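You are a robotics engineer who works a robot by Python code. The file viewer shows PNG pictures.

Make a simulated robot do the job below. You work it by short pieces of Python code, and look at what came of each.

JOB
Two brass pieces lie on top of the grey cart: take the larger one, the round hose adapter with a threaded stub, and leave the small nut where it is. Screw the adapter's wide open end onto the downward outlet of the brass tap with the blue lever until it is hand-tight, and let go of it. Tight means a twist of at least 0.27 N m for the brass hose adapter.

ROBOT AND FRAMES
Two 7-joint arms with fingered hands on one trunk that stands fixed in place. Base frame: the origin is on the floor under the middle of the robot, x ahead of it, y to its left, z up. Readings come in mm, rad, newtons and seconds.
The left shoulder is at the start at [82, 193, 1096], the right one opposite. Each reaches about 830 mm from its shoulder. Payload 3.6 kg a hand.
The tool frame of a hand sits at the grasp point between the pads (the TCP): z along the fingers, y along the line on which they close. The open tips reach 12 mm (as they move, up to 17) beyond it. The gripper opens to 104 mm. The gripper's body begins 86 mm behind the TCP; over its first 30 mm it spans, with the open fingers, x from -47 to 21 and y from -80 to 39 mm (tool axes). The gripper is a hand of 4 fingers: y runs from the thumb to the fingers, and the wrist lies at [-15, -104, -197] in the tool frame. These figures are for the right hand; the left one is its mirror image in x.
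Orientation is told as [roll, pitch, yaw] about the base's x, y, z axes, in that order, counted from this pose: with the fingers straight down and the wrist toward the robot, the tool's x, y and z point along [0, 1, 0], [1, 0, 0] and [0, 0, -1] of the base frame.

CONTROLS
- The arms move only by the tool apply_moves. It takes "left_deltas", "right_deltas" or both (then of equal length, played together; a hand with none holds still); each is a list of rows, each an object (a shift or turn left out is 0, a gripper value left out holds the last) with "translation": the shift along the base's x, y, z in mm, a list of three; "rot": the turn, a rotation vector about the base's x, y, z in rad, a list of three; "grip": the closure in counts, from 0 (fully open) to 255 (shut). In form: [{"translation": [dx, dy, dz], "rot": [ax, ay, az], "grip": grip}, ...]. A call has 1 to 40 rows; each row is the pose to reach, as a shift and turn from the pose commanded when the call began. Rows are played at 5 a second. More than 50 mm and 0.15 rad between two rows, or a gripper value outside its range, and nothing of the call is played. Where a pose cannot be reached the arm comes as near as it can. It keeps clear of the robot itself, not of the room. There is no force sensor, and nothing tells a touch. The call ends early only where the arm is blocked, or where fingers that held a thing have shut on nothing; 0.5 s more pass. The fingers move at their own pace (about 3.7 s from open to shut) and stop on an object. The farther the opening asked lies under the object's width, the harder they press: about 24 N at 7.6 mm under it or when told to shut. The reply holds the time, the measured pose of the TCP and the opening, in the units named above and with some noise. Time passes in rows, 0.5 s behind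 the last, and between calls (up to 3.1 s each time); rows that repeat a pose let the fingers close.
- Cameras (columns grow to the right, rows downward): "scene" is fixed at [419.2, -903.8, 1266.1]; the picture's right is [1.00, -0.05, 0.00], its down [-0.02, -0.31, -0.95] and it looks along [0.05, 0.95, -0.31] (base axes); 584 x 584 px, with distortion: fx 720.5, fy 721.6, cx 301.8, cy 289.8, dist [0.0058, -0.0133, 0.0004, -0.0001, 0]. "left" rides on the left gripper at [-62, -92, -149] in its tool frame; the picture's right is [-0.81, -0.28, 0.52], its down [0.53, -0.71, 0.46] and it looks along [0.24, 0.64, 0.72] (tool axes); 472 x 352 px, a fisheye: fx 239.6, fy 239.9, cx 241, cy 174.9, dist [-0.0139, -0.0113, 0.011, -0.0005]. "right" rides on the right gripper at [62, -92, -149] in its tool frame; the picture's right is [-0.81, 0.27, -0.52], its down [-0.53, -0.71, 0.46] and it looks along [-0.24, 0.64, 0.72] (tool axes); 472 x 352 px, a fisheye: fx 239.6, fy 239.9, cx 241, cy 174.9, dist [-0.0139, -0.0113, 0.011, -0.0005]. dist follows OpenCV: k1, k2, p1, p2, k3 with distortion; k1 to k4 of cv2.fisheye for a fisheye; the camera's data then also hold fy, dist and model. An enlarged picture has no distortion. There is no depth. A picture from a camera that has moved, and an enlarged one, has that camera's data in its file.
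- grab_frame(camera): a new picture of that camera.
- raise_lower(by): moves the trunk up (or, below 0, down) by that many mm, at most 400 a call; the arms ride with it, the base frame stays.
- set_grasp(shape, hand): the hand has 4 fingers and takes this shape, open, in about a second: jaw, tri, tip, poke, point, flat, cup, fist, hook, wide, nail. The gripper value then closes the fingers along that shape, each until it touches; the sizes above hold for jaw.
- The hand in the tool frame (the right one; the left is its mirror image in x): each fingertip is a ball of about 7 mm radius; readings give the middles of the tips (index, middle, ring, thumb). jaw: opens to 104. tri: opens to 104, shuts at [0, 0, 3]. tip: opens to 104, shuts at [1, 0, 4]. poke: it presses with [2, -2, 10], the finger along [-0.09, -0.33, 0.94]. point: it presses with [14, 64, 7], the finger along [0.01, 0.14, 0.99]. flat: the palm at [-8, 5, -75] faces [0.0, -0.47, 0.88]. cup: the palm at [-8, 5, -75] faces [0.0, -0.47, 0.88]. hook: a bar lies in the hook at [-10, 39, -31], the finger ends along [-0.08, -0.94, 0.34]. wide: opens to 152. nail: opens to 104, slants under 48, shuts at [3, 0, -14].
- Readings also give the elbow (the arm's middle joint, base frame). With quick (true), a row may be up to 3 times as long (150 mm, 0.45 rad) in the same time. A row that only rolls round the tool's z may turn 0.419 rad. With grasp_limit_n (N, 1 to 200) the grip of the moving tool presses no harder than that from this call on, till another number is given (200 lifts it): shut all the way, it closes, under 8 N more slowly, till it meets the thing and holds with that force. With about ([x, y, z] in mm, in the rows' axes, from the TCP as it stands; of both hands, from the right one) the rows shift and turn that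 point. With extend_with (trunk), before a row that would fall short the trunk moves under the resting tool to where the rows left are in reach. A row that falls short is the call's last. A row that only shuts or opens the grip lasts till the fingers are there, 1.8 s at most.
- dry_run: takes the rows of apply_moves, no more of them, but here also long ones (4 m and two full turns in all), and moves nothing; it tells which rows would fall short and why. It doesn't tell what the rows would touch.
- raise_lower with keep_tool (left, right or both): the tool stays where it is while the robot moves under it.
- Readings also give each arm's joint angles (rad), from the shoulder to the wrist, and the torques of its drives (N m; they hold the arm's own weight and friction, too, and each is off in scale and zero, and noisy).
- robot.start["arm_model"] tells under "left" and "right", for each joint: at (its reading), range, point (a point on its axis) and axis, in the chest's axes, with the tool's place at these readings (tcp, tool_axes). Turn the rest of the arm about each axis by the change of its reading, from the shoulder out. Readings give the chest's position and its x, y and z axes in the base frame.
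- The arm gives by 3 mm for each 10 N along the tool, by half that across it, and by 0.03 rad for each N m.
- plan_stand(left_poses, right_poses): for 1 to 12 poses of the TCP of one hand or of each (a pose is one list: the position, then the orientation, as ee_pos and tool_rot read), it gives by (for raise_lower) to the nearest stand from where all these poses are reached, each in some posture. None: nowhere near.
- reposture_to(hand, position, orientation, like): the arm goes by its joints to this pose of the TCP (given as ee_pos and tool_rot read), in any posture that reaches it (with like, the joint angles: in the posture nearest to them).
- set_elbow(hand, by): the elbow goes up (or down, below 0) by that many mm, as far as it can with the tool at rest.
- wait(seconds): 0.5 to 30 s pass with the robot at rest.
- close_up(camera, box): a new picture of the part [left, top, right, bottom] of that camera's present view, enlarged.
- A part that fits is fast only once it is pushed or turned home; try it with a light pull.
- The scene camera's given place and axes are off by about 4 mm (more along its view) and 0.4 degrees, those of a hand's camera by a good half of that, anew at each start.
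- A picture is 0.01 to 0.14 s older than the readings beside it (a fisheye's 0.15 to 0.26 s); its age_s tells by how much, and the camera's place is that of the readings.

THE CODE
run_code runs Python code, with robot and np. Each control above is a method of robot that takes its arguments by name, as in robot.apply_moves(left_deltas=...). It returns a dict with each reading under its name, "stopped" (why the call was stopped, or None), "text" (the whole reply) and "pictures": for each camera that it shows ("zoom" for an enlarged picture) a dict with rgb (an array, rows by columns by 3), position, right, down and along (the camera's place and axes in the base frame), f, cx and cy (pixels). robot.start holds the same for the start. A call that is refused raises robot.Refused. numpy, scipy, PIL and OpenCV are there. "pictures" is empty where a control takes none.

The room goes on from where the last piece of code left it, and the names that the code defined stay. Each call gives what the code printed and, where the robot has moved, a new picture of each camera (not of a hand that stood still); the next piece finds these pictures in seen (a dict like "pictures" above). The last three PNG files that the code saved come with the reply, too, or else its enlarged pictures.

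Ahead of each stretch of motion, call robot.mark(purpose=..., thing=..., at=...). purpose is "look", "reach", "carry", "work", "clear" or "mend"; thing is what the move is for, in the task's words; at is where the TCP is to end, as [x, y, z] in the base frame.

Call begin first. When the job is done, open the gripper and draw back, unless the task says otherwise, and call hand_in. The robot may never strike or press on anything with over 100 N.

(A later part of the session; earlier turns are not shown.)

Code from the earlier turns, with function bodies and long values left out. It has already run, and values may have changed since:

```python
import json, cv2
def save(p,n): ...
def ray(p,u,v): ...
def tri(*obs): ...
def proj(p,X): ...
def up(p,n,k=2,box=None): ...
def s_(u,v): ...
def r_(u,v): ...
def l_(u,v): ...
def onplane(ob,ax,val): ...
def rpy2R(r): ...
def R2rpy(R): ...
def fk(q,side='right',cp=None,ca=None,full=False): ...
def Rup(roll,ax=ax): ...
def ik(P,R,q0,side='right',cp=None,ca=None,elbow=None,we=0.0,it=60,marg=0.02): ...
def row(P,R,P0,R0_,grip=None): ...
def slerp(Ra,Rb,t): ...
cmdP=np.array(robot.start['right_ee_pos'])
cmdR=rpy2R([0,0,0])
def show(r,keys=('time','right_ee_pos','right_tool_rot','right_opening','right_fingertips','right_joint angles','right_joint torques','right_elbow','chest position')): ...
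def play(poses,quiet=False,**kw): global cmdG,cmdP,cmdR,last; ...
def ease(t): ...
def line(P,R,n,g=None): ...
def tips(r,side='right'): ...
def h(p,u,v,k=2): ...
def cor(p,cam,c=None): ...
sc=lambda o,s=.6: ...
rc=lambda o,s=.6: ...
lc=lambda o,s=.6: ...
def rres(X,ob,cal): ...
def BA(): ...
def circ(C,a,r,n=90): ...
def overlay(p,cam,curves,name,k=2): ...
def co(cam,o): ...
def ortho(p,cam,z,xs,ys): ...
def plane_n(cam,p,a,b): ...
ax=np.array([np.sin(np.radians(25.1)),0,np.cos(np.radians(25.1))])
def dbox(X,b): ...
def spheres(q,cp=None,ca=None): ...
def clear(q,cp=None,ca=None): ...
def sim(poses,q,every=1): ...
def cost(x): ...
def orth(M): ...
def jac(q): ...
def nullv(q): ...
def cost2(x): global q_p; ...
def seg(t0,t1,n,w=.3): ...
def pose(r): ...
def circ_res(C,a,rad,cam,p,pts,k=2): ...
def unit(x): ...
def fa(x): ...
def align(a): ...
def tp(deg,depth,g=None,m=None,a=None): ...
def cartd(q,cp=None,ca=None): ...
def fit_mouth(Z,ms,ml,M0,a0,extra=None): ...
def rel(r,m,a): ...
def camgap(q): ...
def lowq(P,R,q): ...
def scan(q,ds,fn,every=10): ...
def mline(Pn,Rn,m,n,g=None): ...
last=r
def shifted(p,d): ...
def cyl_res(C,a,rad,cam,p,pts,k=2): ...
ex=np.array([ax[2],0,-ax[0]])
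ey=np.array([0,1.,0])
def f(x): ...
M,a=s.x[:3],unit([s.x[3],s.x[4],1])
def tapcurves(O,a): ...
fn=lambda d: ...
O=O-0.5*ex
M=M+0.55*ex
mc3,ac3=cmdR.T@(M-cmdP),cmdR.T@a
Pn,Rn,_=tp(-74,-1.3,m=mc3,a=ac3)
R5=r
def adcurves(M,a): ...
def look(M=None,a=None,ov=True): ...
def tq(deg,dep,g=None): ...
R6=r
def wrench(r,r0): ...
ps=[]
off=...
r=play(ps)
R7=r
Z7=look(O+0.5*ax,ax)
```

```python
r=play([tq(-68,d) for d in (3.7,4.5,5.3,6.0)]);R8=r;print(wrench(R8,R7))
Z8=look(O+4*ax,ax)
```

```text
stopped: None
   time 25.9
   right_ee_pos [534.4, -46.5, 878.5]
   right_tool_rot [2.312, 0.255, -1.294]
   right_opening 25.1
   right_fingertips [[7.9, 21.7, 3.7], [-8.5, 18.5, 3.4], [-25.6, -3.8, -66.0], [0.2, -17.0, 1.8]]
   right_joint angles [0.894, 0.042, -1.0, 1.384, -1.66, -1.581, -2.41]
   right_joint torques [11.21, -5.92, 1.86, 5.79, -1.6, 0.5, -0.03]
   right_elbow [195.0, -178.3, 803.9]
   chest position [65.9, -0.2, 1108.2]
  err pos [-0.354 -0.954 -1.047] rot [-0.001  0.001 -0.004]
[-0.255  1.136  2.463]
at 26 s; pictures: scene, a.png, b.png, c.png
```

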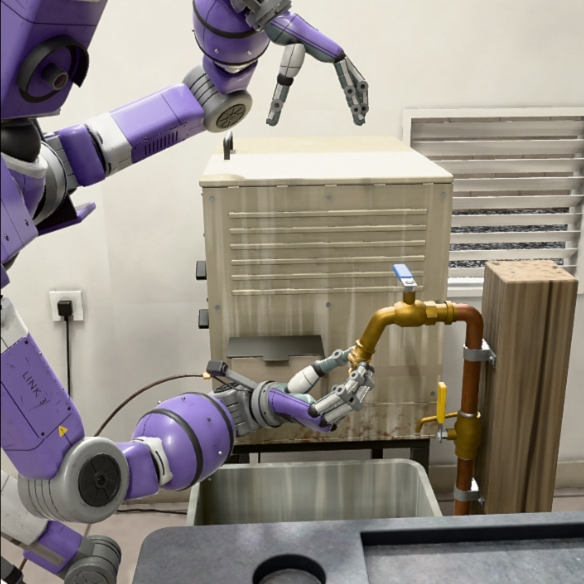

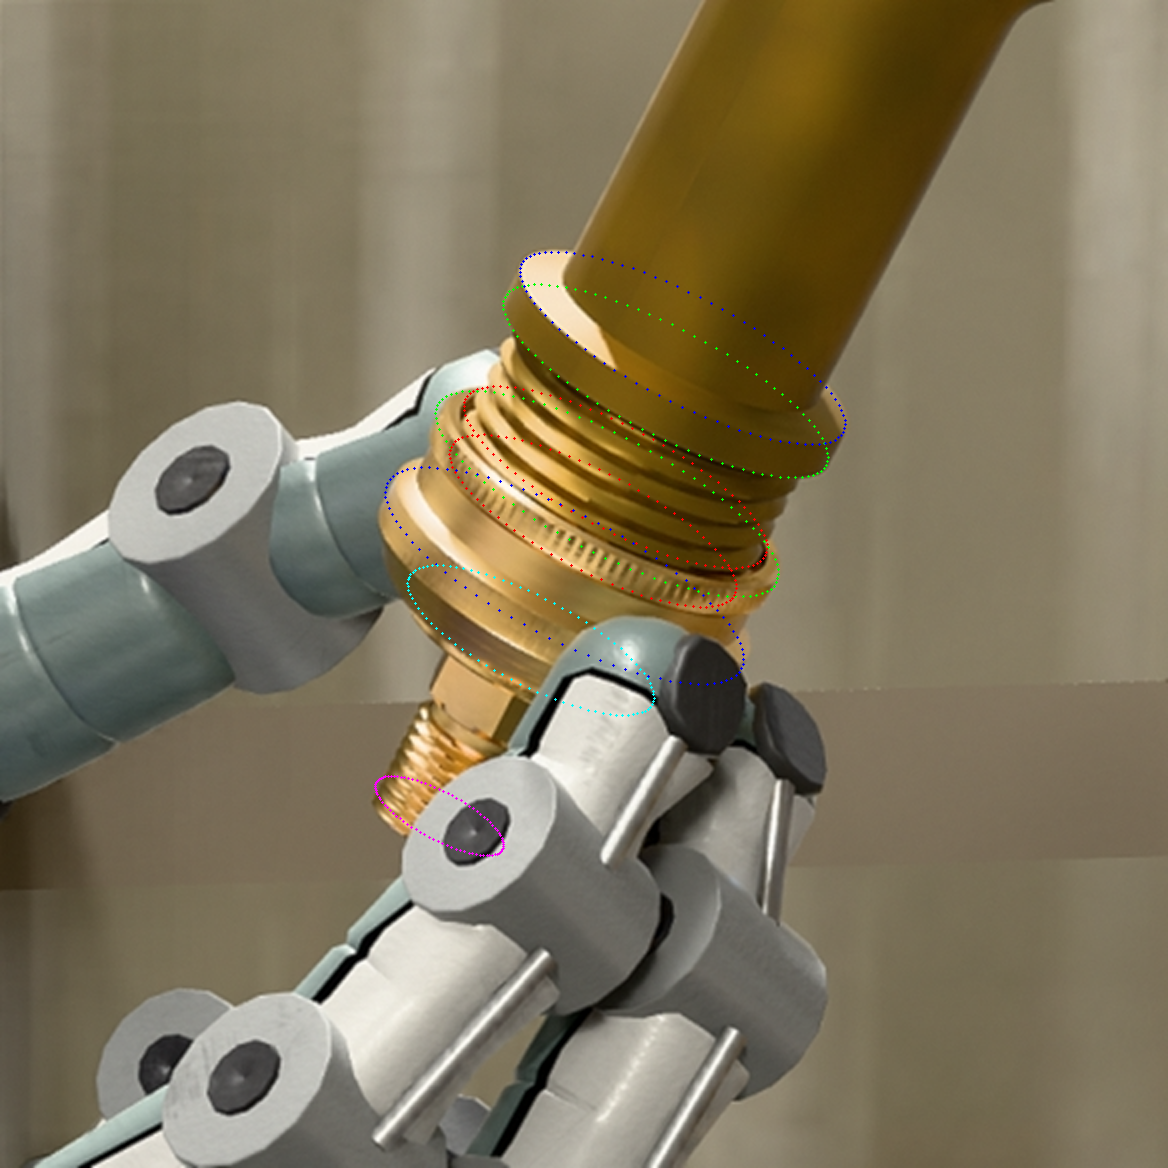

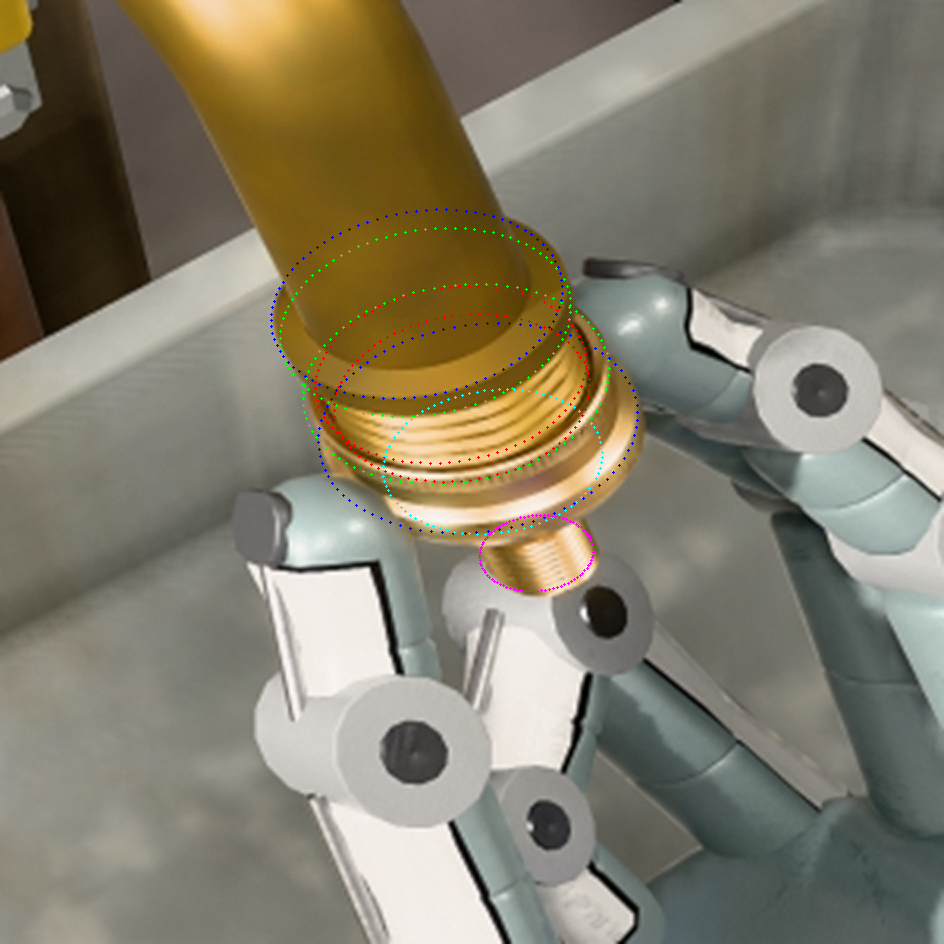

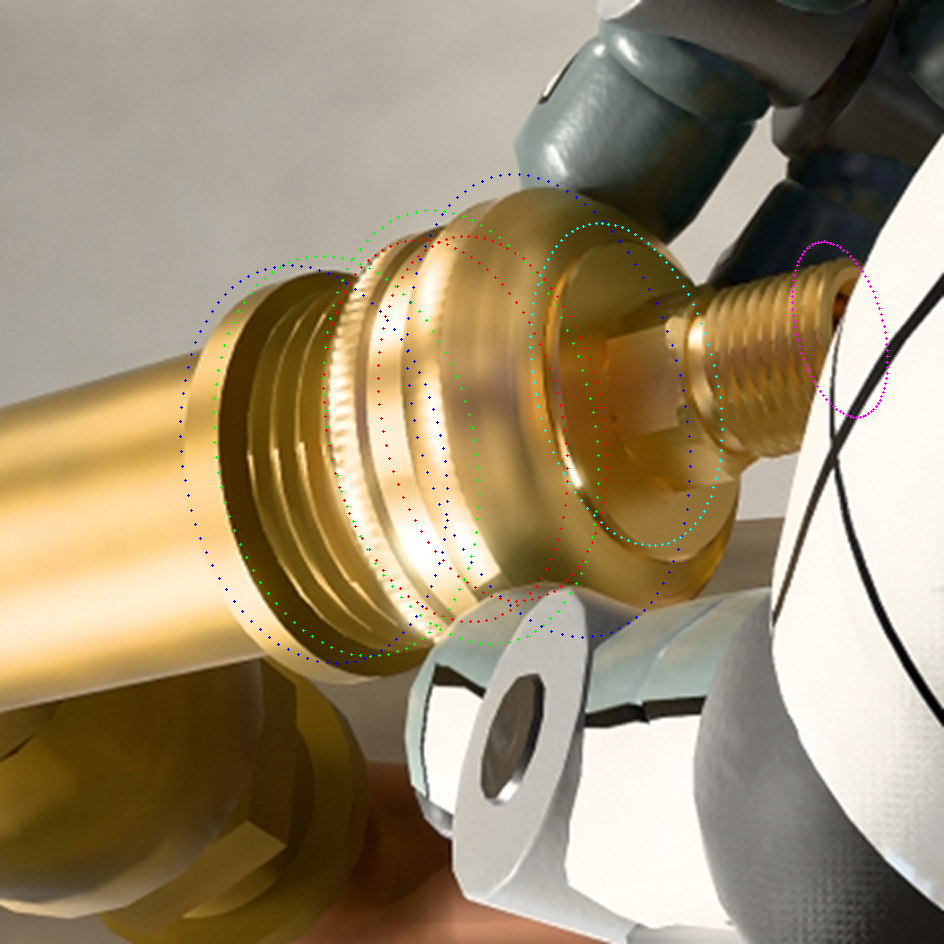

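```python
n=12
ps=[tq(-68+68*(i/n),6.3+0.6*i/n) for i in range(1,n+1)]
robot.mark(purpose='work',thing='brass hose adapter',at=[float(x) for x in ps[-1][0]])
r=play(ps);R9=r;print('cart',cartd(r['right_joint angles']))
Z9=look(O+4*ax,ax)
```

```text
stopped: None
   time 28.7
   right_ee_pos [531.3, -48.5, 880.2]
   right_tool_rot [2.722, 0.558, -0.03]
   right_opening 24.4
   right_fingertips [[7.9, 21.7, 3.7], [-9.1, 18.0, 4.2], [-25.6, -3.8, -66.0], [-1.2, -18.0, 1.3]]
   right_joint angles [0.937, 0.599, -1.148, 1.799, -1.552, -0.862, -1.443]
   right_joint torques [11.94, 1.99, 5.85, 6.02, -1.05, -1.06, 0.07]
   right_elbow [187.7, -349.3, 847.8]
   chest position [65.9, 0.1, 1108.2]
  err pos [-0.023  0.712 -1.948] rot [-0.002  0.005 -0.001]
cart 38.93450661768931
at 29 s; pictures: scene, right, a.png, b.png, c.png
```

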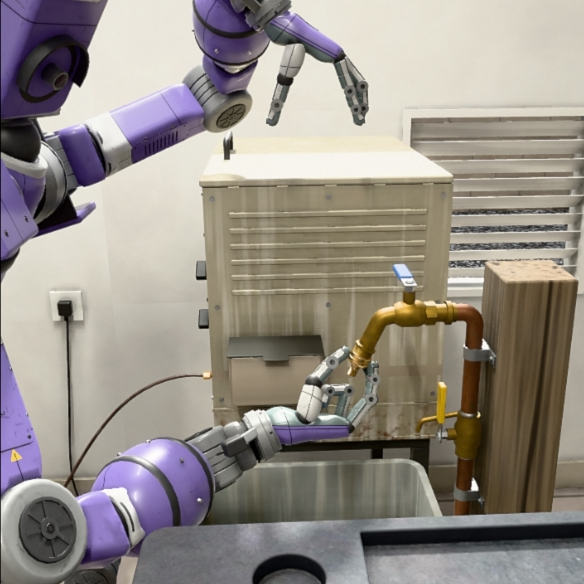

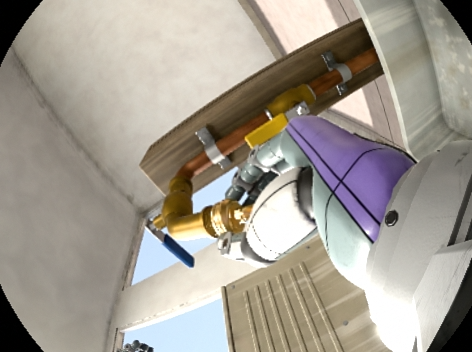

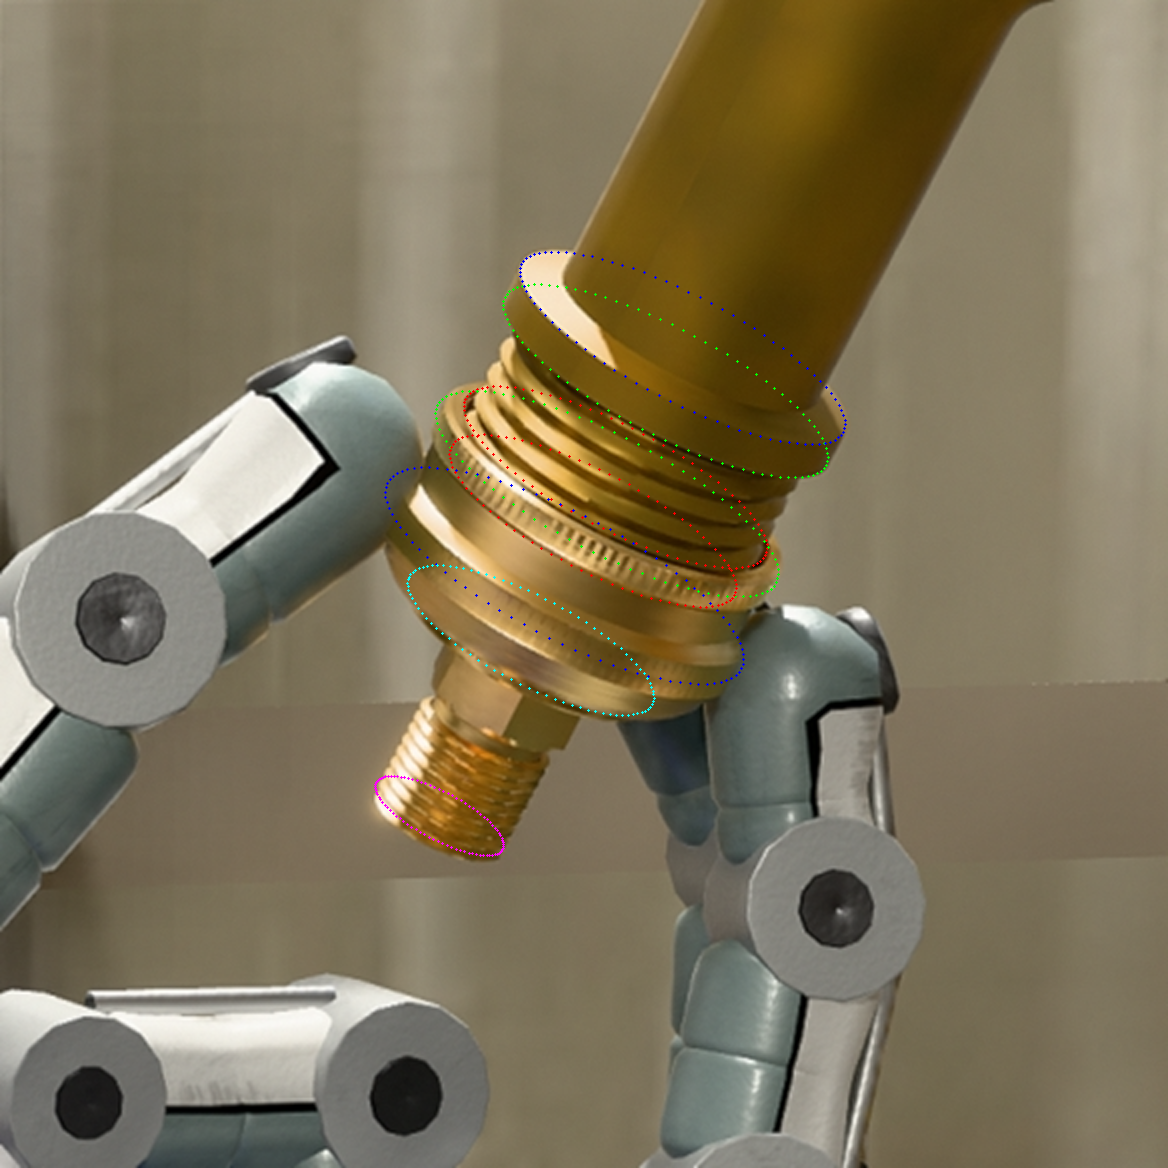

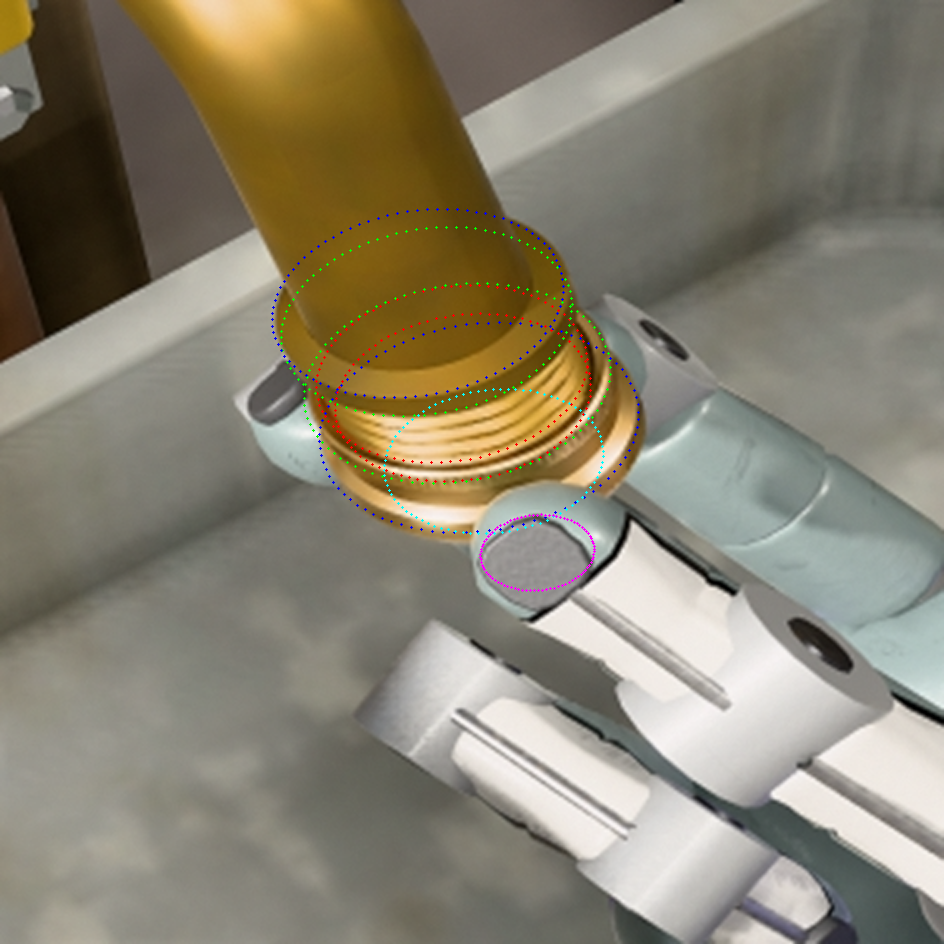

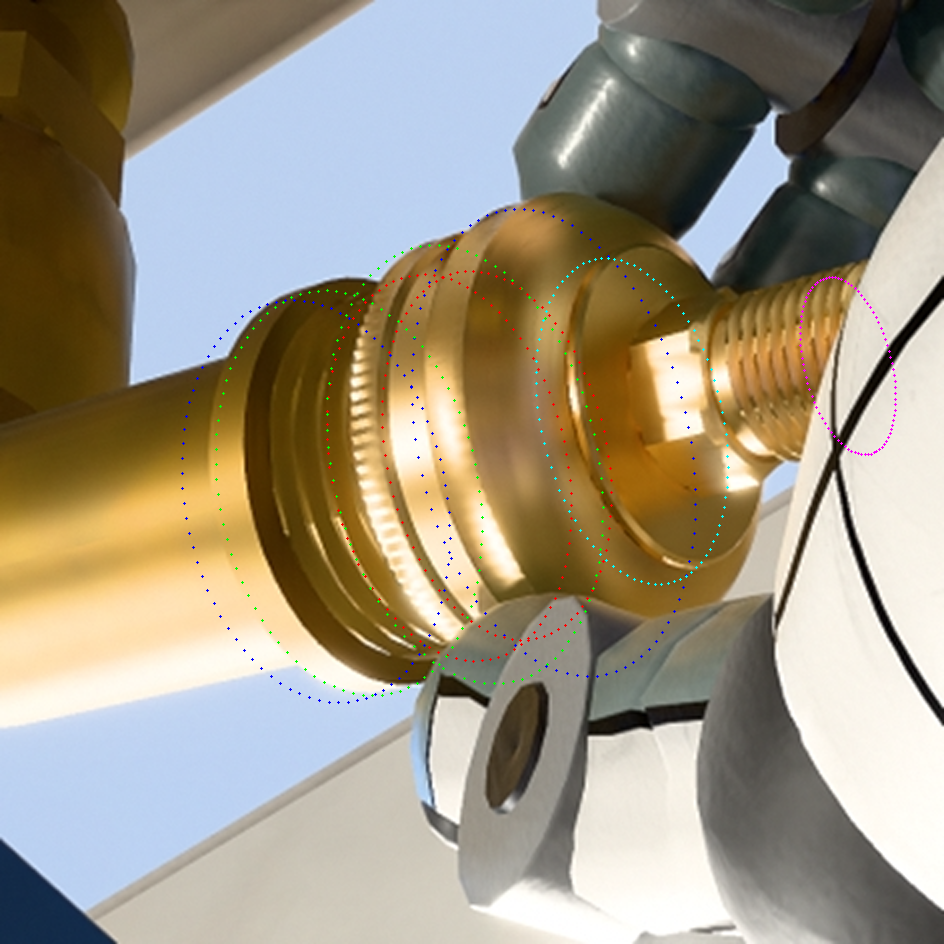

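```python
def profile(Z,angs=np.radians(np.linspace(-35,15,30)),rad=14.7,ss=np.arange(-12,14,.05)):
    q=cor(Z,'scene');g=cv2.cvtColor(Z['rgb'],cv2.COLOR_RGB2GRAY).astype(np.float32);out=[]
    for t in angs:
        X=O+ss[:,None]*ax+rad*(-ey*np.cos(t)+ex*np.sin(t));uv=proj(q,X).astype(np.float32)
        out.append(cv2.remap(g,uv[None,:,0],uv[None,:,1],cv2.INTER_CUBIC)[0])
    return ss,np.mean(out,0)
def rimdepth(Z,lo=2,hi=12):
    ss,p=profile(Z,rad=13.2);d=np.gradient(cv2.GaussianBlur(p[None],(0,0),2)[0]);m=(ss>lo)&(ss<hi);i=np.argmin(np.where(m,d,0));w=-np.minimum(d[i-8:i+9],0)
    return round(float((ss[i-8:i+9]*w).sum()/w.sum()),2)
print([rimdepth(Z['scene']) for Z in (Z7,Z8,Z9)])
fn=lambda d:tq(d,7)
q=lowq(*fn(0)[:2],last['right_joint angles']);scan(q,range(0,61,5),fn,5);
```

```text
[3.06, 3.07, 3.47]
0 [ 0.46  0.11 -0.36  1.8  -2.84 -0.24 -0.62] [  73. -216.  785.] [ 343. -110.  778.] cart 133 cam 51 box 170
5 [ 0.49  0.19 -0.41  1.78 -2.8  -0.27 -0.54] [  85. -241.  788.] [ 348. -121.  776.] cart 116 cam 51 box 170
10 [ 0.54  0.28 -0.47  1.76 -2.76 -0.31 -0.45] [  98. -265.  793.] [ 354. -132.  773.] cart 96 cam 50 box 171
15 [ 0.59  0.35 -0.54  1.74 -2.74 -0.36 -0.36] [ 112. -287.  800.] [ 361. -142.  770.] cart 77 cam 50 box 171
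20 [ 0.64  0.42 -0.6   1.71 -2.72 -0.43 -0.27] [ 127. -306.  808.] [ 368. -152.  766.] cart 58 cam 50 box 170
25 [ 0.7   0.48 -0.68  1.67 -2.71 -0.5  -0.17] [ 142. -321.  817.] [ 377. -160.  762.] cart 42 cam 50 box 169
30 [ 0.76  0.52 -0.75  1.62 -2.71 -0.57 -0.07] [ 157. -332.  826.] [ 386. -168.  758.] cart 28 cam 50 box 168
35 [ 0.83  0.56 -0.82  1.58 -2.72 -0.65  0.03] [ 171. -339.  835.] [ 395. -175.  754.] cart 16 cam 51 box 167
40 [ 0.88  0.57 -0.88  1.52 -2.73 -0.73  0.13] [ 184. -343.  842.] [ 405. -181.  749.] cart 4 cam 52 box 166
45 [ 0.94  0.58 -0.94  1.46 -2.75 -0.82  0.22] [ 197. -344.  848.] [ 416. -186.  744.] cart -6 cam 53 box 165
50 [ 0.99  0.58 -0.99  1.4  -2.77 -0.91  0.31] [ 209. -343.  853.] [ 427. -190.  739.] cart -13 cam 55 box 164
55 [ 1.04  0.57 -1.03  1.33 -2.8  -1.    0.4 ] [ 220. -339.  856.] [ 438. -193.  734.] cart -17 cam 57 box 162
60 [ 1.08  0.54 -1.07  1.26 -2.81 -1.09  0.49] [ 231. -333.  859.] [ 449. -194.  729.] cart -18 cam 59 box 161
at 29 s; pictures: none, as the robot has not moved
```

```python
robot.mark(purpose='work',thing='brass hose adapter',at=[float(x) for x in tq(0,1.5)[0]])
r=play([tq(0,d) for d in (5.2,3.4,1.5)]);R10=r;print(wrench(R10,R9))
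Z10=look(ov=False);print(rimdepth(Z10['scene'],0))
```

```text
stopped: None
   time 29.7
   right_ee_pos [530.8, -48.5, 879.2]
   right_tool_rot [2.72, 0.555, -0.032]
   right_opening 25.4
   right_fingertips [[7.9, 21.7, 3.7], [-9.1, 18.0, 4.2], [-25.6, -3.8, -66.0], [1.8, -17.6, 1.7]]
   right_joint angles [0.934, 0.597, -1.152, 1.789, -1.567, -0.871, -1.431]
   right_joint torques [8.17, 1.5, 4.09, 4.44, -0.38, -0.44, -0.01]
   right_elbow [189.0, -345.6, 846.6]
   chest position [65.7, 0.1, 1108.3]
  err pos [1.768 0.712 1.942] rot [-0.004  0.002 -0.002]
[ 1.201  0.329 -5.781]
3.47
at 30 s; pictures: scene, a.png, b.png, c.png
```

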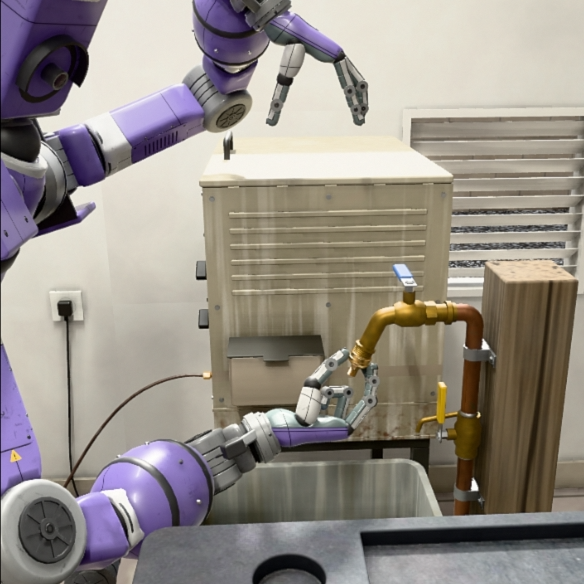

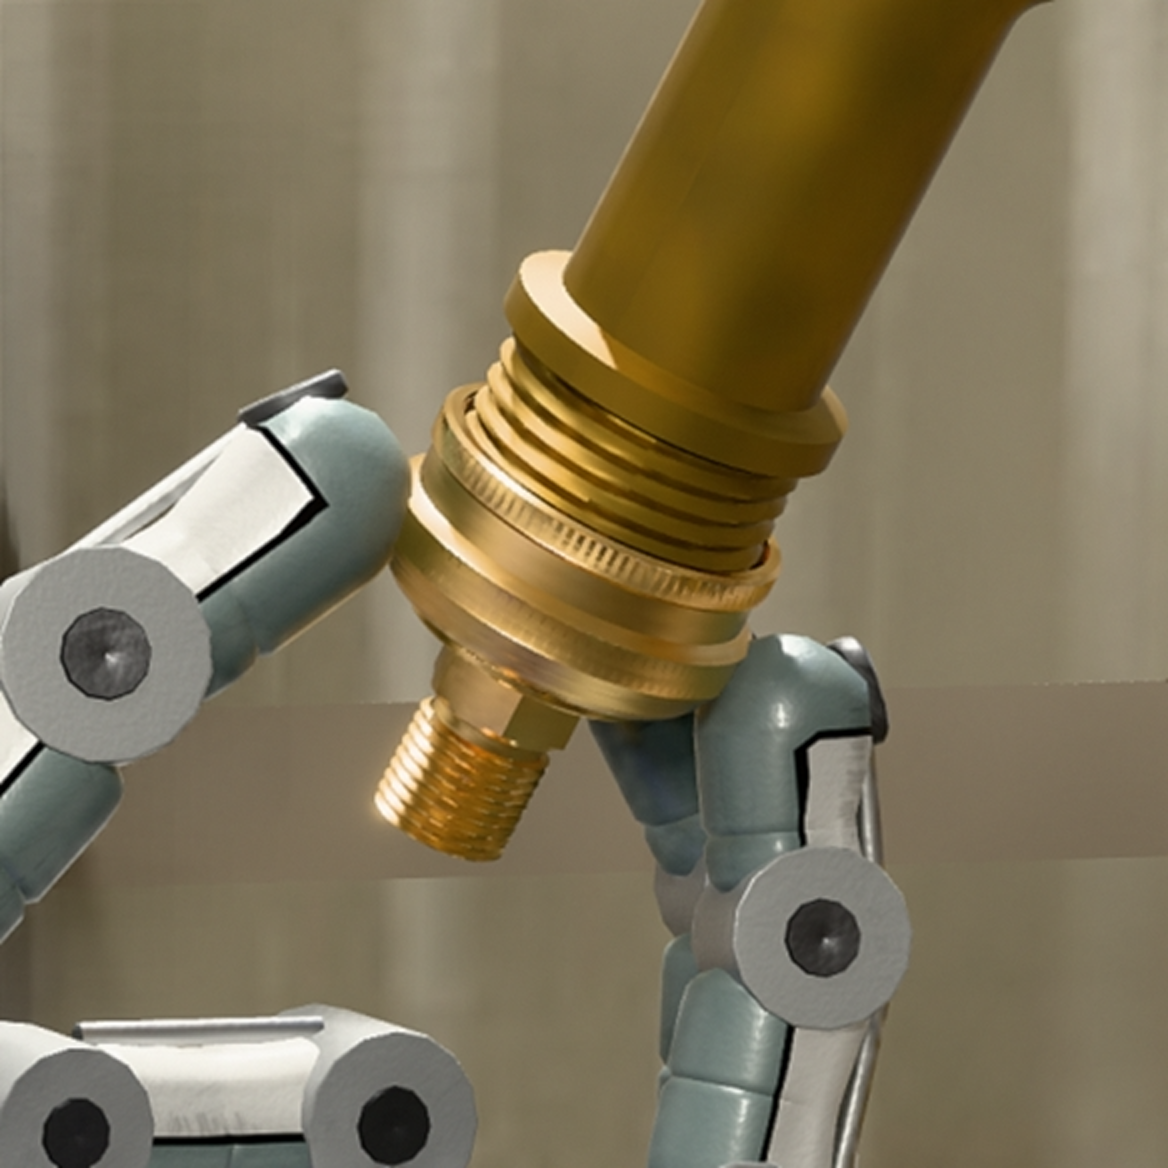

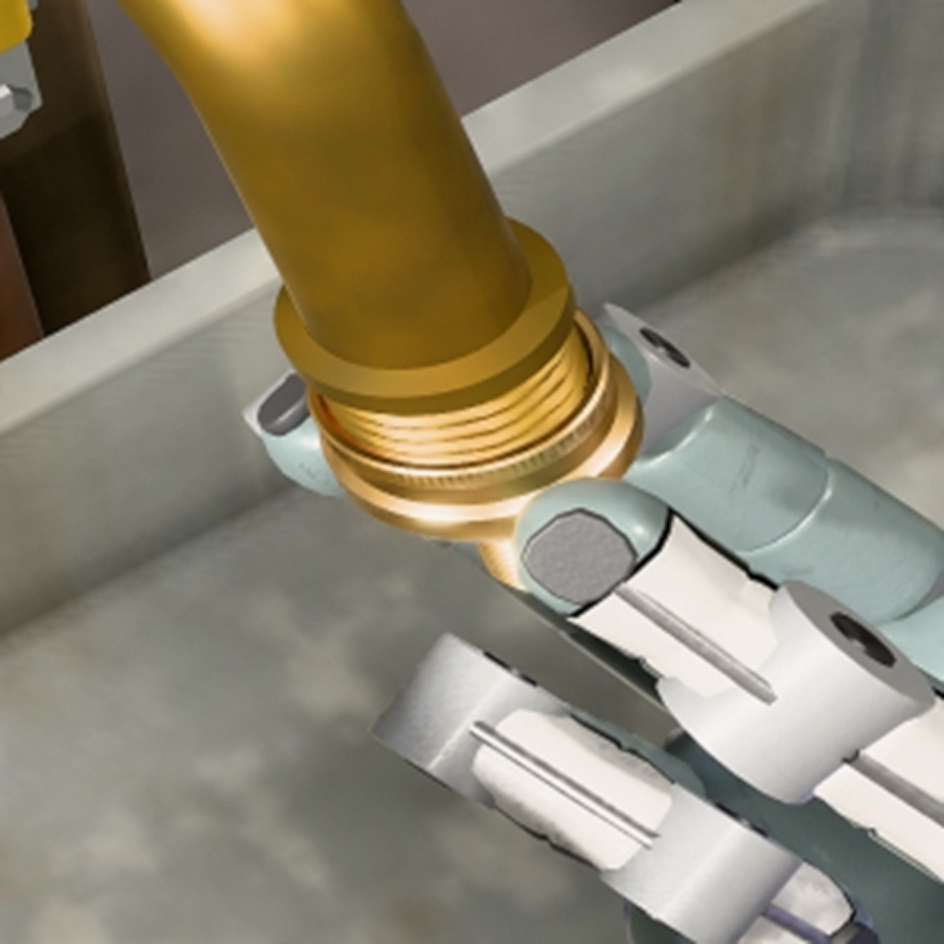

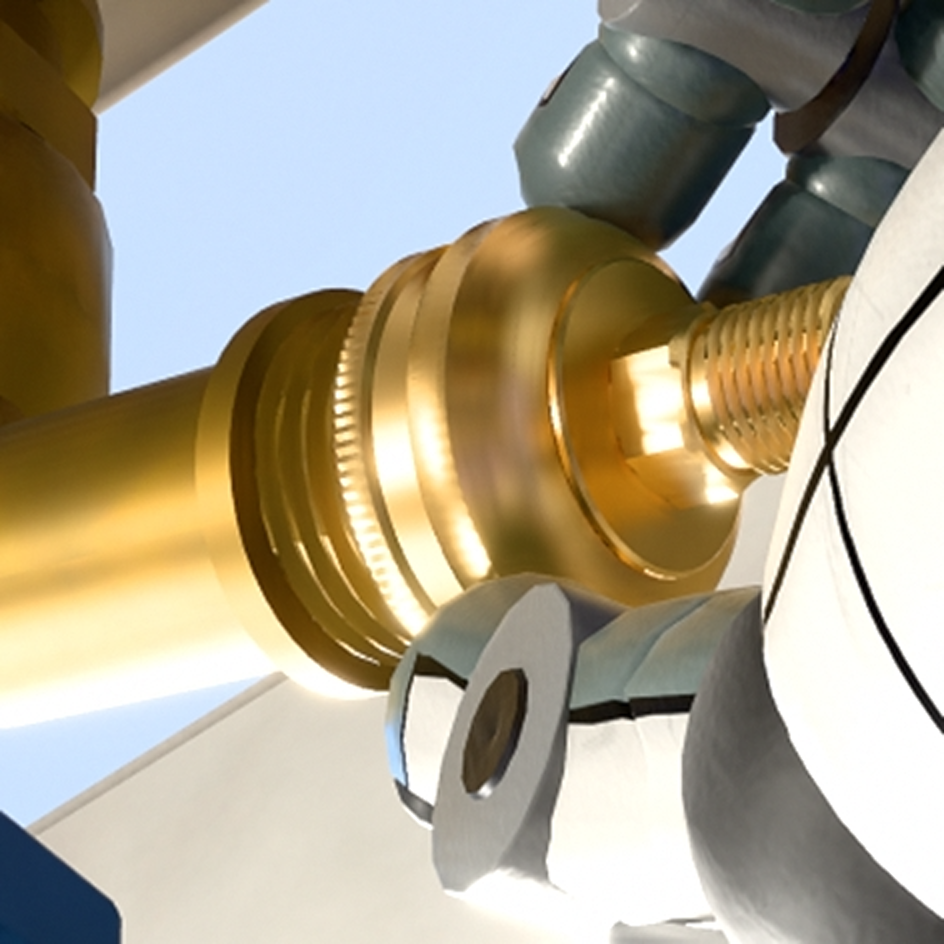

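```python
def ok(q): return q[1]>-0.19 and abs(q[5])<1.92 and cartd(q)>20 and camgap(q)>-2 and q[3]>.5 and min(clear(q)['box'],clear(q)['rimR'],clear(q)['rimL'])>22
qn=np.array(last['right_joint angles'])
for tx,ty in ((0,0),(0,.1),(0,.17),(.12,0),(.12,.12),(-.12,.1),(.2,.17)):
    a_=unit([tx,ty,1]);m_=np.array([0,1,3.3])+6*a_
    fn=lambda d:tp(d,5,m=m_,a=a_)
    best=[]
    for el in ([60,-150,780],[110,-200,785],[150,-250,795]):
        q0=qn
        for P_,R_,g in line(*fn(0)[:2],4): q0=ik(P_,R_,q0)[0]
        q0=ik(*fn(0)[:2],q0,elbow=np.array(el),we=.5,it=30)[0];lim=[]
        for sg in (-1,1):
            q=q0;d=0
            while abs(d)<150:
                q,ep,er,_=ik(*fn(d+5*sg)[:2],q,marg=0.02)
                if ep>.5 or not ok(q): break
                d+=5*sg
            lim.append((d,'j2 %.2f j6 %.2f cart %d cam %d'%(q[1],q[5],cartd(q),camgap(q))))
        print((tx,ty),fk(q0,full=True)[2][3].round(),lim[1][0]-lim[0][0],lim)
```

```text
(0, 0) [  98. -160.  786.] 75 [(-10, 'j2 -0.21 j6 -0.76 cart 207 cam 27'), (65, 'j2 0.50 j6 -1.00 cart 19 cam 62')]
(0, 0) [ 124. -204.  787.] 95 [(-35, 'j2 -0.21 j6 -1.16 cart 218 cam -2'), (60, 'j2 0.54 j6 -1.01 cart 14 cam 56')]
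(0, 0) [ 160. -243.  798.] 70 [(-20, 'j2 0.05 j6 -1.17 cart 156 cam -3'), (50, 'j2 0.56 j6 -0.99 cart 17 cam 47')]
(0, 0.1) [ 114. -155.  788.] 140 [(-10, 'j2 -0.21 j6 -0.87 cart 203 cam 24'), (130, 'j2 0.13 j6 -1.95 cart 70 cam 71')]
(0, 0.1) [ 138. -197.  789.] 115 [(-30, 'j2 -0.17 j6 -1.14 cart 209 cam -2'), (85, 'j2 0.43 j6 -1.35 cart 19 cam 68')]
(0, 0.1) [ 171. -234.  799.] 80 [(-15, 'j2 0.07 j6 -1.16 cart 145 cam -3'), (65, 'j2 0.49 j6 -1.21 cart 16 cam 55')]
(0, 0.17) [ 126. -151.  790.] 145 [(-10, 'j2 -0.20 j6 -0.95 cart 200 cam 22'), (135, 'j2 0.11 j6 -1.95 cart 78 cam 71')]
(0, 0.17) [ 149. -192.  791.] 165 [(-30, 'j2 -0.16 j6 -1.19 cart 200 cam -5'), (135, 'j2 0.13 j6 -1.98 cart 73 cam 70')]
(0, 0.17) [ 179. -226.  801.] 90 [(-10, 'j2 0.09 j6 -1.18 cart 136 cam -2'), (80, 'j2 0.42 j6 -1.39 cart 18 cam 63')]
(0.12, 0) [  94. -175.  784.] 75 [(-15, 'j2 -0.24 j6 -0.67 cart 200 cam 31'), (60, 'j2 0.47 j6 -1.04 cart 19 cam 60')]
(0.12, 0) [ 116. -216.  787.] 85 [(-35, 'j2 -0.22 j6 -0.98 cart 227 cam 12'), (50, 'j2 0.52 j6 -0.98 cart 17 cam 52')]
(0.12, 0) [ 151. -258.  798.] 90 [(-50, 'j2 -0.13 j6 -1.31 cart 193 cam -3'), (40, 'j2 0.54 j6 -0.96 cart 19 cam 42')]
(0.12, 0.12) [ 112. -169.  786.] 140 [(-20, 'j2 -0.22 j6 -0.85 cart 202 cam 23'), (120, 'j2 0.03 j6 -1.99 cart 97 cam 70')]
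(0.12, 0.12) [ 133. -209.  788.] 150 [(-35, 'j2 -0.20 j6 -1.03 cart 215 cam 7'), (115, 'j2 0.13 j6 -1.93 cart 73 cam 70')]
(0.12, 0.12) [ 164. -247.  800.] 105 [(-40, 'j2 -0.05 j6 -1.20 cart 177 cam -3'), (65, 'j2 0.43 j6 -1.31 cart 19 cam 56')]
(-0.12, 0.1) [ 120. -142.  790.] 100 [(-5, 'j2 -0.20 j6 -0.94 cart 214 cam 22'), (95, 'j2 0.45 j6 -1.29 cart 19 cam 74')]
(-0.12, 0.1) [ 146. -184.  790.] 100 [(-20, 'j2 -0.14 j6 -1.20 cart 195 cam -5'), (80, 'j2 0.50 j6 -1.17 cart 17 cam 66')]
(-0.12, 0.1) [ 180. -218.  800.] 70 [(-5, 'j2 0.09 j6 -1.22 cart 135 cam -5'), (65, 'j2 0.52 j6 -1.12 cart 19 cam 55')]
(0.2, 0.17) [ 125. -191.  787.] 140 [(-30, 'j2 -0.20 j6 -0.89 cart 204 cam 19'), (110, 'j2 0.02 j6 -1.99 cart 102 cam 68')]
(0.2, 0.17) [ 137. -215.  789.] 145 [(-35, 'j2 -0.19 j6 -0.94 cart 205 cam 14'), (110, 'j2 0.02 j6 -1.99 cart 102 cam 68')]
(0.2, 0.17) [ 165. -252.  801.] 175 [(-70, 'j2 -0.20 j6 -1.36 cart 205 cam 0'), (105, 'j2 0.11 j6 -1.93 cart 79 cam 67')]
at 30 s; pictures: none, as the robot has not moved
```

```python
ag=unit([.14,.11,1]);mg=np.array([0,0.8,3.3])+5.5*ag
offg=np.array([-0.7,0.7,-0.7])
def tg(deg,dep,g=None):
    P,R,g=tp(deg,dep,g,m=mg,a=ag);return (P+offg,R,g)
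OPEN=150
tipo=np.array([[7.8,28.3,4.1],[-9,29,4.4],[-.7,-28.3,3.8]])
Pn,Rn,_=tg(-40,3.8)
back=mline(Pn,Rn,mg,9)
for P_,R_,g in back:
    d=P_+tipo@R_.T-(O+3.8*ax);print((-d@ax).round(1),np.linalg.norm(d-np.outer(d@ax,ax),axis=1).round(1))
q=sim(back,last['right_joint angles'],4);print(camgap(q))
fn=lambda d:tg(d,4)
for el in ([150,-130,795],[165,-145,800]):
    q0=ik(Pn,Rn,q,elbow=np.array(el),we=.5,it=30)[0];print(el);qe=scan(q0,range(-40,111,5),fn,10);scan(qe,range(110,-41,-5),fn,40)
```

```text
[14.7 20.9 12.3] [25.5 27.9 31.7]
[13.2 19.2 12.2] [25.5 27.9 31.8]
[11.1 16.7 12. ] [25.6 27.9 31.7]
[ 8.8 13.7 11.7] [25.8 28.  31.5]
[ 6.6 10.7 11.2] [26.1 28.2 31.1]
[ 4.6  7.9 10.6] [26.5 28.4 30.7]
[3.  5.6 9.9] [27.  28.6 30.2]
[2.  4.1 9.4] [27.3 28.8 29.8]
[1.6 3.5 9.2] [27.4 28.9 29.7]
0 [529. -49. 877.] [ 0.93  0.58 -1.15  1.78 -1.58 -0.89 -1.44] 0.0 el [ 189. -343.  844.] {'cart': 32, 'tap': 35}
4 [532. -50. 881.] [ 0.9   0.35 -1.1   1.56 -1.71 -1.18 -1.64] 0.0 el [ 192. -276.  816.] {'rimN': 69, 'tap': 31}
8 [535. -51. 884.] [ 0.94  0.18 -1.05  1.31 -1.84 -1.42 -1.71] 0.0 el [ 207. -222.  811.] {'rimN': 56, 'tap': 28}
-15.665930417186914
[150, -130, 795]
-40 [ 0.69 -0.06 -0.56  1.31 -2.36 -1.09 -1.51] [ 143. -157.  792.] [382.  -8. 727.] cart 190 cam 3 box 97
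-30 [ 0.68  0.   -0.6   1.37 -2.32 -1.02 -1.38] [ 140. -177.  790.] [377. -21. 729.] cart 175 cam 8 box 110
-20 [ 0.69  0.07 -0.64  1.42 -2.29 -0.96 -1.24] [ 141. -198.  789.] [373. -35. 731.] cart 158 cam 13 box 125
-10 [ 0.7   0.15 -0.7   1.45 -2.27 -0.92 -1.08] [ 145. -220.  791.] [372. -50. 732.] cart 138 cam 18 box 139
0 [ 0.73  0.22 -0.75  1.47 -2.26 -0.89 -0.91] [ 153. -241.  796.] [373. -64. 731.] cart 118 cam 22 box 151
10 [ 0.78  0.29 -0.82  1.47 -2.26 -0.9  -0.72] [ 164. -261.  802.] [376. -78. 730.] cart 97 cam 26 box 147
20 [ 0.83  0.35 -0.9   1.46 -2.28 -0.92 -0.52] [ 177. -278.  811.] [382. -92. 727.] cart 77 cam 30 box 142
30 [ 0.89  0.4  -0.97  1.43 -2.31 -0.96 -0.31] [ 191. -291.  820.] [ 389. -104.  724.] cart 60 cam 35 box 139
40 [ 0.95  0.43 -1.05  1.39 -2.34 -1.02 -0.1 ] [ 205. -300.  829.] [ 398. -114.  719.] cart 45 cam 40 box 135
50 [ 1.01  0.44 -1.12  1.33 -2.38 -1.1   0.11] [ 219. -303.  838.] [ 409. -123.  714.] cart 34 cam 46 box 132
60 [ 1.07  0.44 -1.18  1.26 -2.42 -1.19  0.31] [ 233. -302.  845.] [ 421. -129.  709.] cart 25 cam 52 box 130
70 [ 1.12  0.43 -1.24  1.18 -2.46 -1.3   0.5 ] [ 246. -296.  850.] [ 434. -133.  703.] cart 22 cam 57 box 128
80 [ 1.17  0.39 -1.28  1.08 -2.49 -1.42  0.69] [ 258. -286.  855.] [ 447. -135.  697.] cart 20 cam 62 box 127
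90 [ 1.21  0.35 -1.32  0.97 -2.5  -1.55  0.87] [ 269. -272.  858.] [ 460. -133.  690.] cart 23 cam 66 box 126
100 [ 1.24  0.28 -1.35  0.84 -2.51 -1.69  1.05] [ 279. -253.  860.] [ 473. -130.  684.] cart 33 cam 68 box 127
110 [ 1.27  0.21 -1.36  0.69 -2.5  -1.83  1.24] [ 287. -228.  863.] [ 485. -124.  679.] cart 52 cam 69 box 128
80 [ 1.17  0.39 -1.29  1.08 -2.48 -1.42  0.69] [ 258. -286.  855.] [ 447. -135.  697.] cart 20 cam 62 box 127
40 [ 0.96  0.43 -1.05  1.39 -2.34 -1.02 -0.1 ] [ 206. -300.  830.] [ 398. -114.  719.] cart 45 cam 40 box 135
0 [ 0.74  0.22 -0.76  1.47 -2.25 -0.9  -0.91] [ 154. -242.  796.] [373. -64. 731.] cart 117 cam 22 box 151
-40 [ 0.69 -0.06 -0.57  1.31 -2.35 -1.1  -1.52] [ 144. -159.  792.] [382.  -8. 727.] cart 189 cam 3 box 97
[165, -145, 800]
-40 [ 0.73 -0.   -0.66  1.31 -2.24 -1.15 -1.57] [ 155. -174.  793.] [382.  -8. 727.] cart 171 cam 0 box 97
-30 [ 0.73  0.06 -0.7   1.37 -2.2  -1.08 -1.44] [ 152. -193.  792.] [377. -21. 729.] cart 160 cam 4 box 110
-20 [ 0.73  0.13 -0.74  1.42 -2.18 -1.02 -1.3 ] [ 153. -213.  793.] [373. -35. 731.] cart 145 cam 8 box 125
-10 [ 0.75  0.2  -0.79  1.45 -2.16 -0.97 -1.14] [ 158. -233.  796.] [372. -50. 732.] cart 126 cam 13 box 139
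0 [ 0.78  0.26 -0.84  1.47 -2.16 -0.95 -0.96] [ 165. -253.  801.] [373. -64. 731.] cart 107 cam 18 box 151
10 [ 0.82  0.33 -0.91  1.47 -2.17 -0.95 -0.77] [ 175. -271.  808.] [376. -78. 730.] cart 88 cam 23 box 147
20 [ 0.88  0.38 -0.97  1.46 -2.19 -0.96 -0.56] [ 187. -286.  817.] [382. -92. 727.] cart 69 cam 28 box 142
30 [ 0.93  0.42 -1.05  1.43 -2.23 -1.   -0.35] [ 200. -298.  826.] [ 389. -104.  724.] cart 53 cam 33 box 139
40 [ 0.99  0.45 -1.12  1.39 -2.27 -1.06 -0.13] [ 214. -305.  836.] [ 398. -114.  719.] cart 39 cam 39 box 135
50 [ 1.05  0.46 -1.19  1.33 -2.32 -1.13  0.08] [ 227. -307.  844.] [ 409. -123.  714.] cart 27 cam 45 box 132
60 [ 1.11  0.45 -1.25  1.26 -2.36 -1.22  0.28] [ 240. -305.  850.] [ 421. -129.  709.] cart 20 cam 50 box 130
70 [ 1.16  0.43 -1.3   1.18 -2.4  -1.32  0.47] [ 252. -298.  856.] [ 434. -133.  703.] cart 17 cam 56 box 128
80 [ 1.2   0.4  -1.35  1.08 -2.43 -1.44  0.66] [ 263. -288.  859.] [ 447. -135.  697.] cart 15 cam 61 box 127
90 [ 1.24  0.35 -1.38  0.97 -2.45 -1.57  0.85] [ 273. -273.  862.] [ 460. -133.  690.] cart 20 cam 65 box 126
100 [ 1.27  0.29 -1.4   0.84 -2.46 -1.7   1.03] [ 282. -254.  864.] [ 473. -130.  684.] cart 31 cam 67 box 127
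110 [ 1.29  0.21 -1.42  0.69 -2.46 -1.84  1.22] [ 290. -229.  865.] [ 485. -124.  679.] cart 51 cam 69 box 128
80 [ 1.2   0.4  -1.35  1.08 -2.43 -1.44  0.66] [ 263. -288.  859.] [ 447. -135.  697.] cart 15 cam 61 box 127
40 [ 1.    0.45 -1.12  1.39 -2.27 -1.06 -0.13] [ 214. -305.  836.] [ 398. -114.  719.] cart 39 cam 38 box 135
0 [ 0.78  0.27 -0.84  1.47 -2.15 -0.95 -0.96] [ 165. -254.  801.] [373. -64. 731.] cart 107 cam 18 box 151
-40 [ 0.73 -0.   -0.66  1.31 -2.24 -1.15 -1.57] [ 155. -174.  793.] [382.  -8. 727.] cart 170 cam 0 box 97
at 30 s; pictures: none, as the robot has not moved
```

```python
robot.mark(purpose='work',thing='brass hose adapter',at=[float(x) for x in Pn])
r=play([(cmdP,cmdR,OPEN)])
r=robot.set_elbow(hand='right',by=-70);last=r;show(r)
Z11=look(O+3.8*ax,ax);print(rimdepth(Z11['scene'],0))
```

```text
stopped: None
   time 31.0
   right_ee_pos [530.6, -49.5, 877.4]
   right_tool_rot [2.722, 0.555, -0.034]
   right_opening 41.8
   right_fingertips [[10.2, 28.1, 4.6], [-8.8, 29.5, 4.1], [-25.1, -7.0, -57.2], [-0.1, -29.2, 3.3]]
   right_joint angles [0.932, 0.597, -1.152, 1.789, -1.567, -0.869, -1.431]
   right_joint torques [9.55, 1.66, 4.27, 5.15, -0.72, -0.42, -0.05]
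   right_elbow [189.3, -347.7, 843.7]
   chest position [65.9, -0.0, 1108.2]
  err pos [ 1.568 -0.288  0.142] rot [-0.002  0.002 -0.005]
stopped: None
   time 32.4
   right_ee_pos [530.6, -49.5, 877.3]
   right_tool_rot [2.72, 0.555, -0.034]
   right_opening 42.1
   right_fingertips [[10.2, 28.1, 4.6], [-8.8, 29.5, 4.1], [-25.3, -7.5, -56.2], [-0.1, -29.2, 3.3]]
   right_joint angles [0.531, 0.267, -0.534, 1.789, -2.203, -0.361, -1.15]
   right_joint torques [6.77, -0.53, 1.69, 6.1, -0.38, -0.59, 0.03]
   right_elbow [92.7, -259.5, 790.3]
   chest position [65.8, 0.1, 1108.4]
3.47
at 32 s; pictures: scene, right, a.png, b.png, c.png
```

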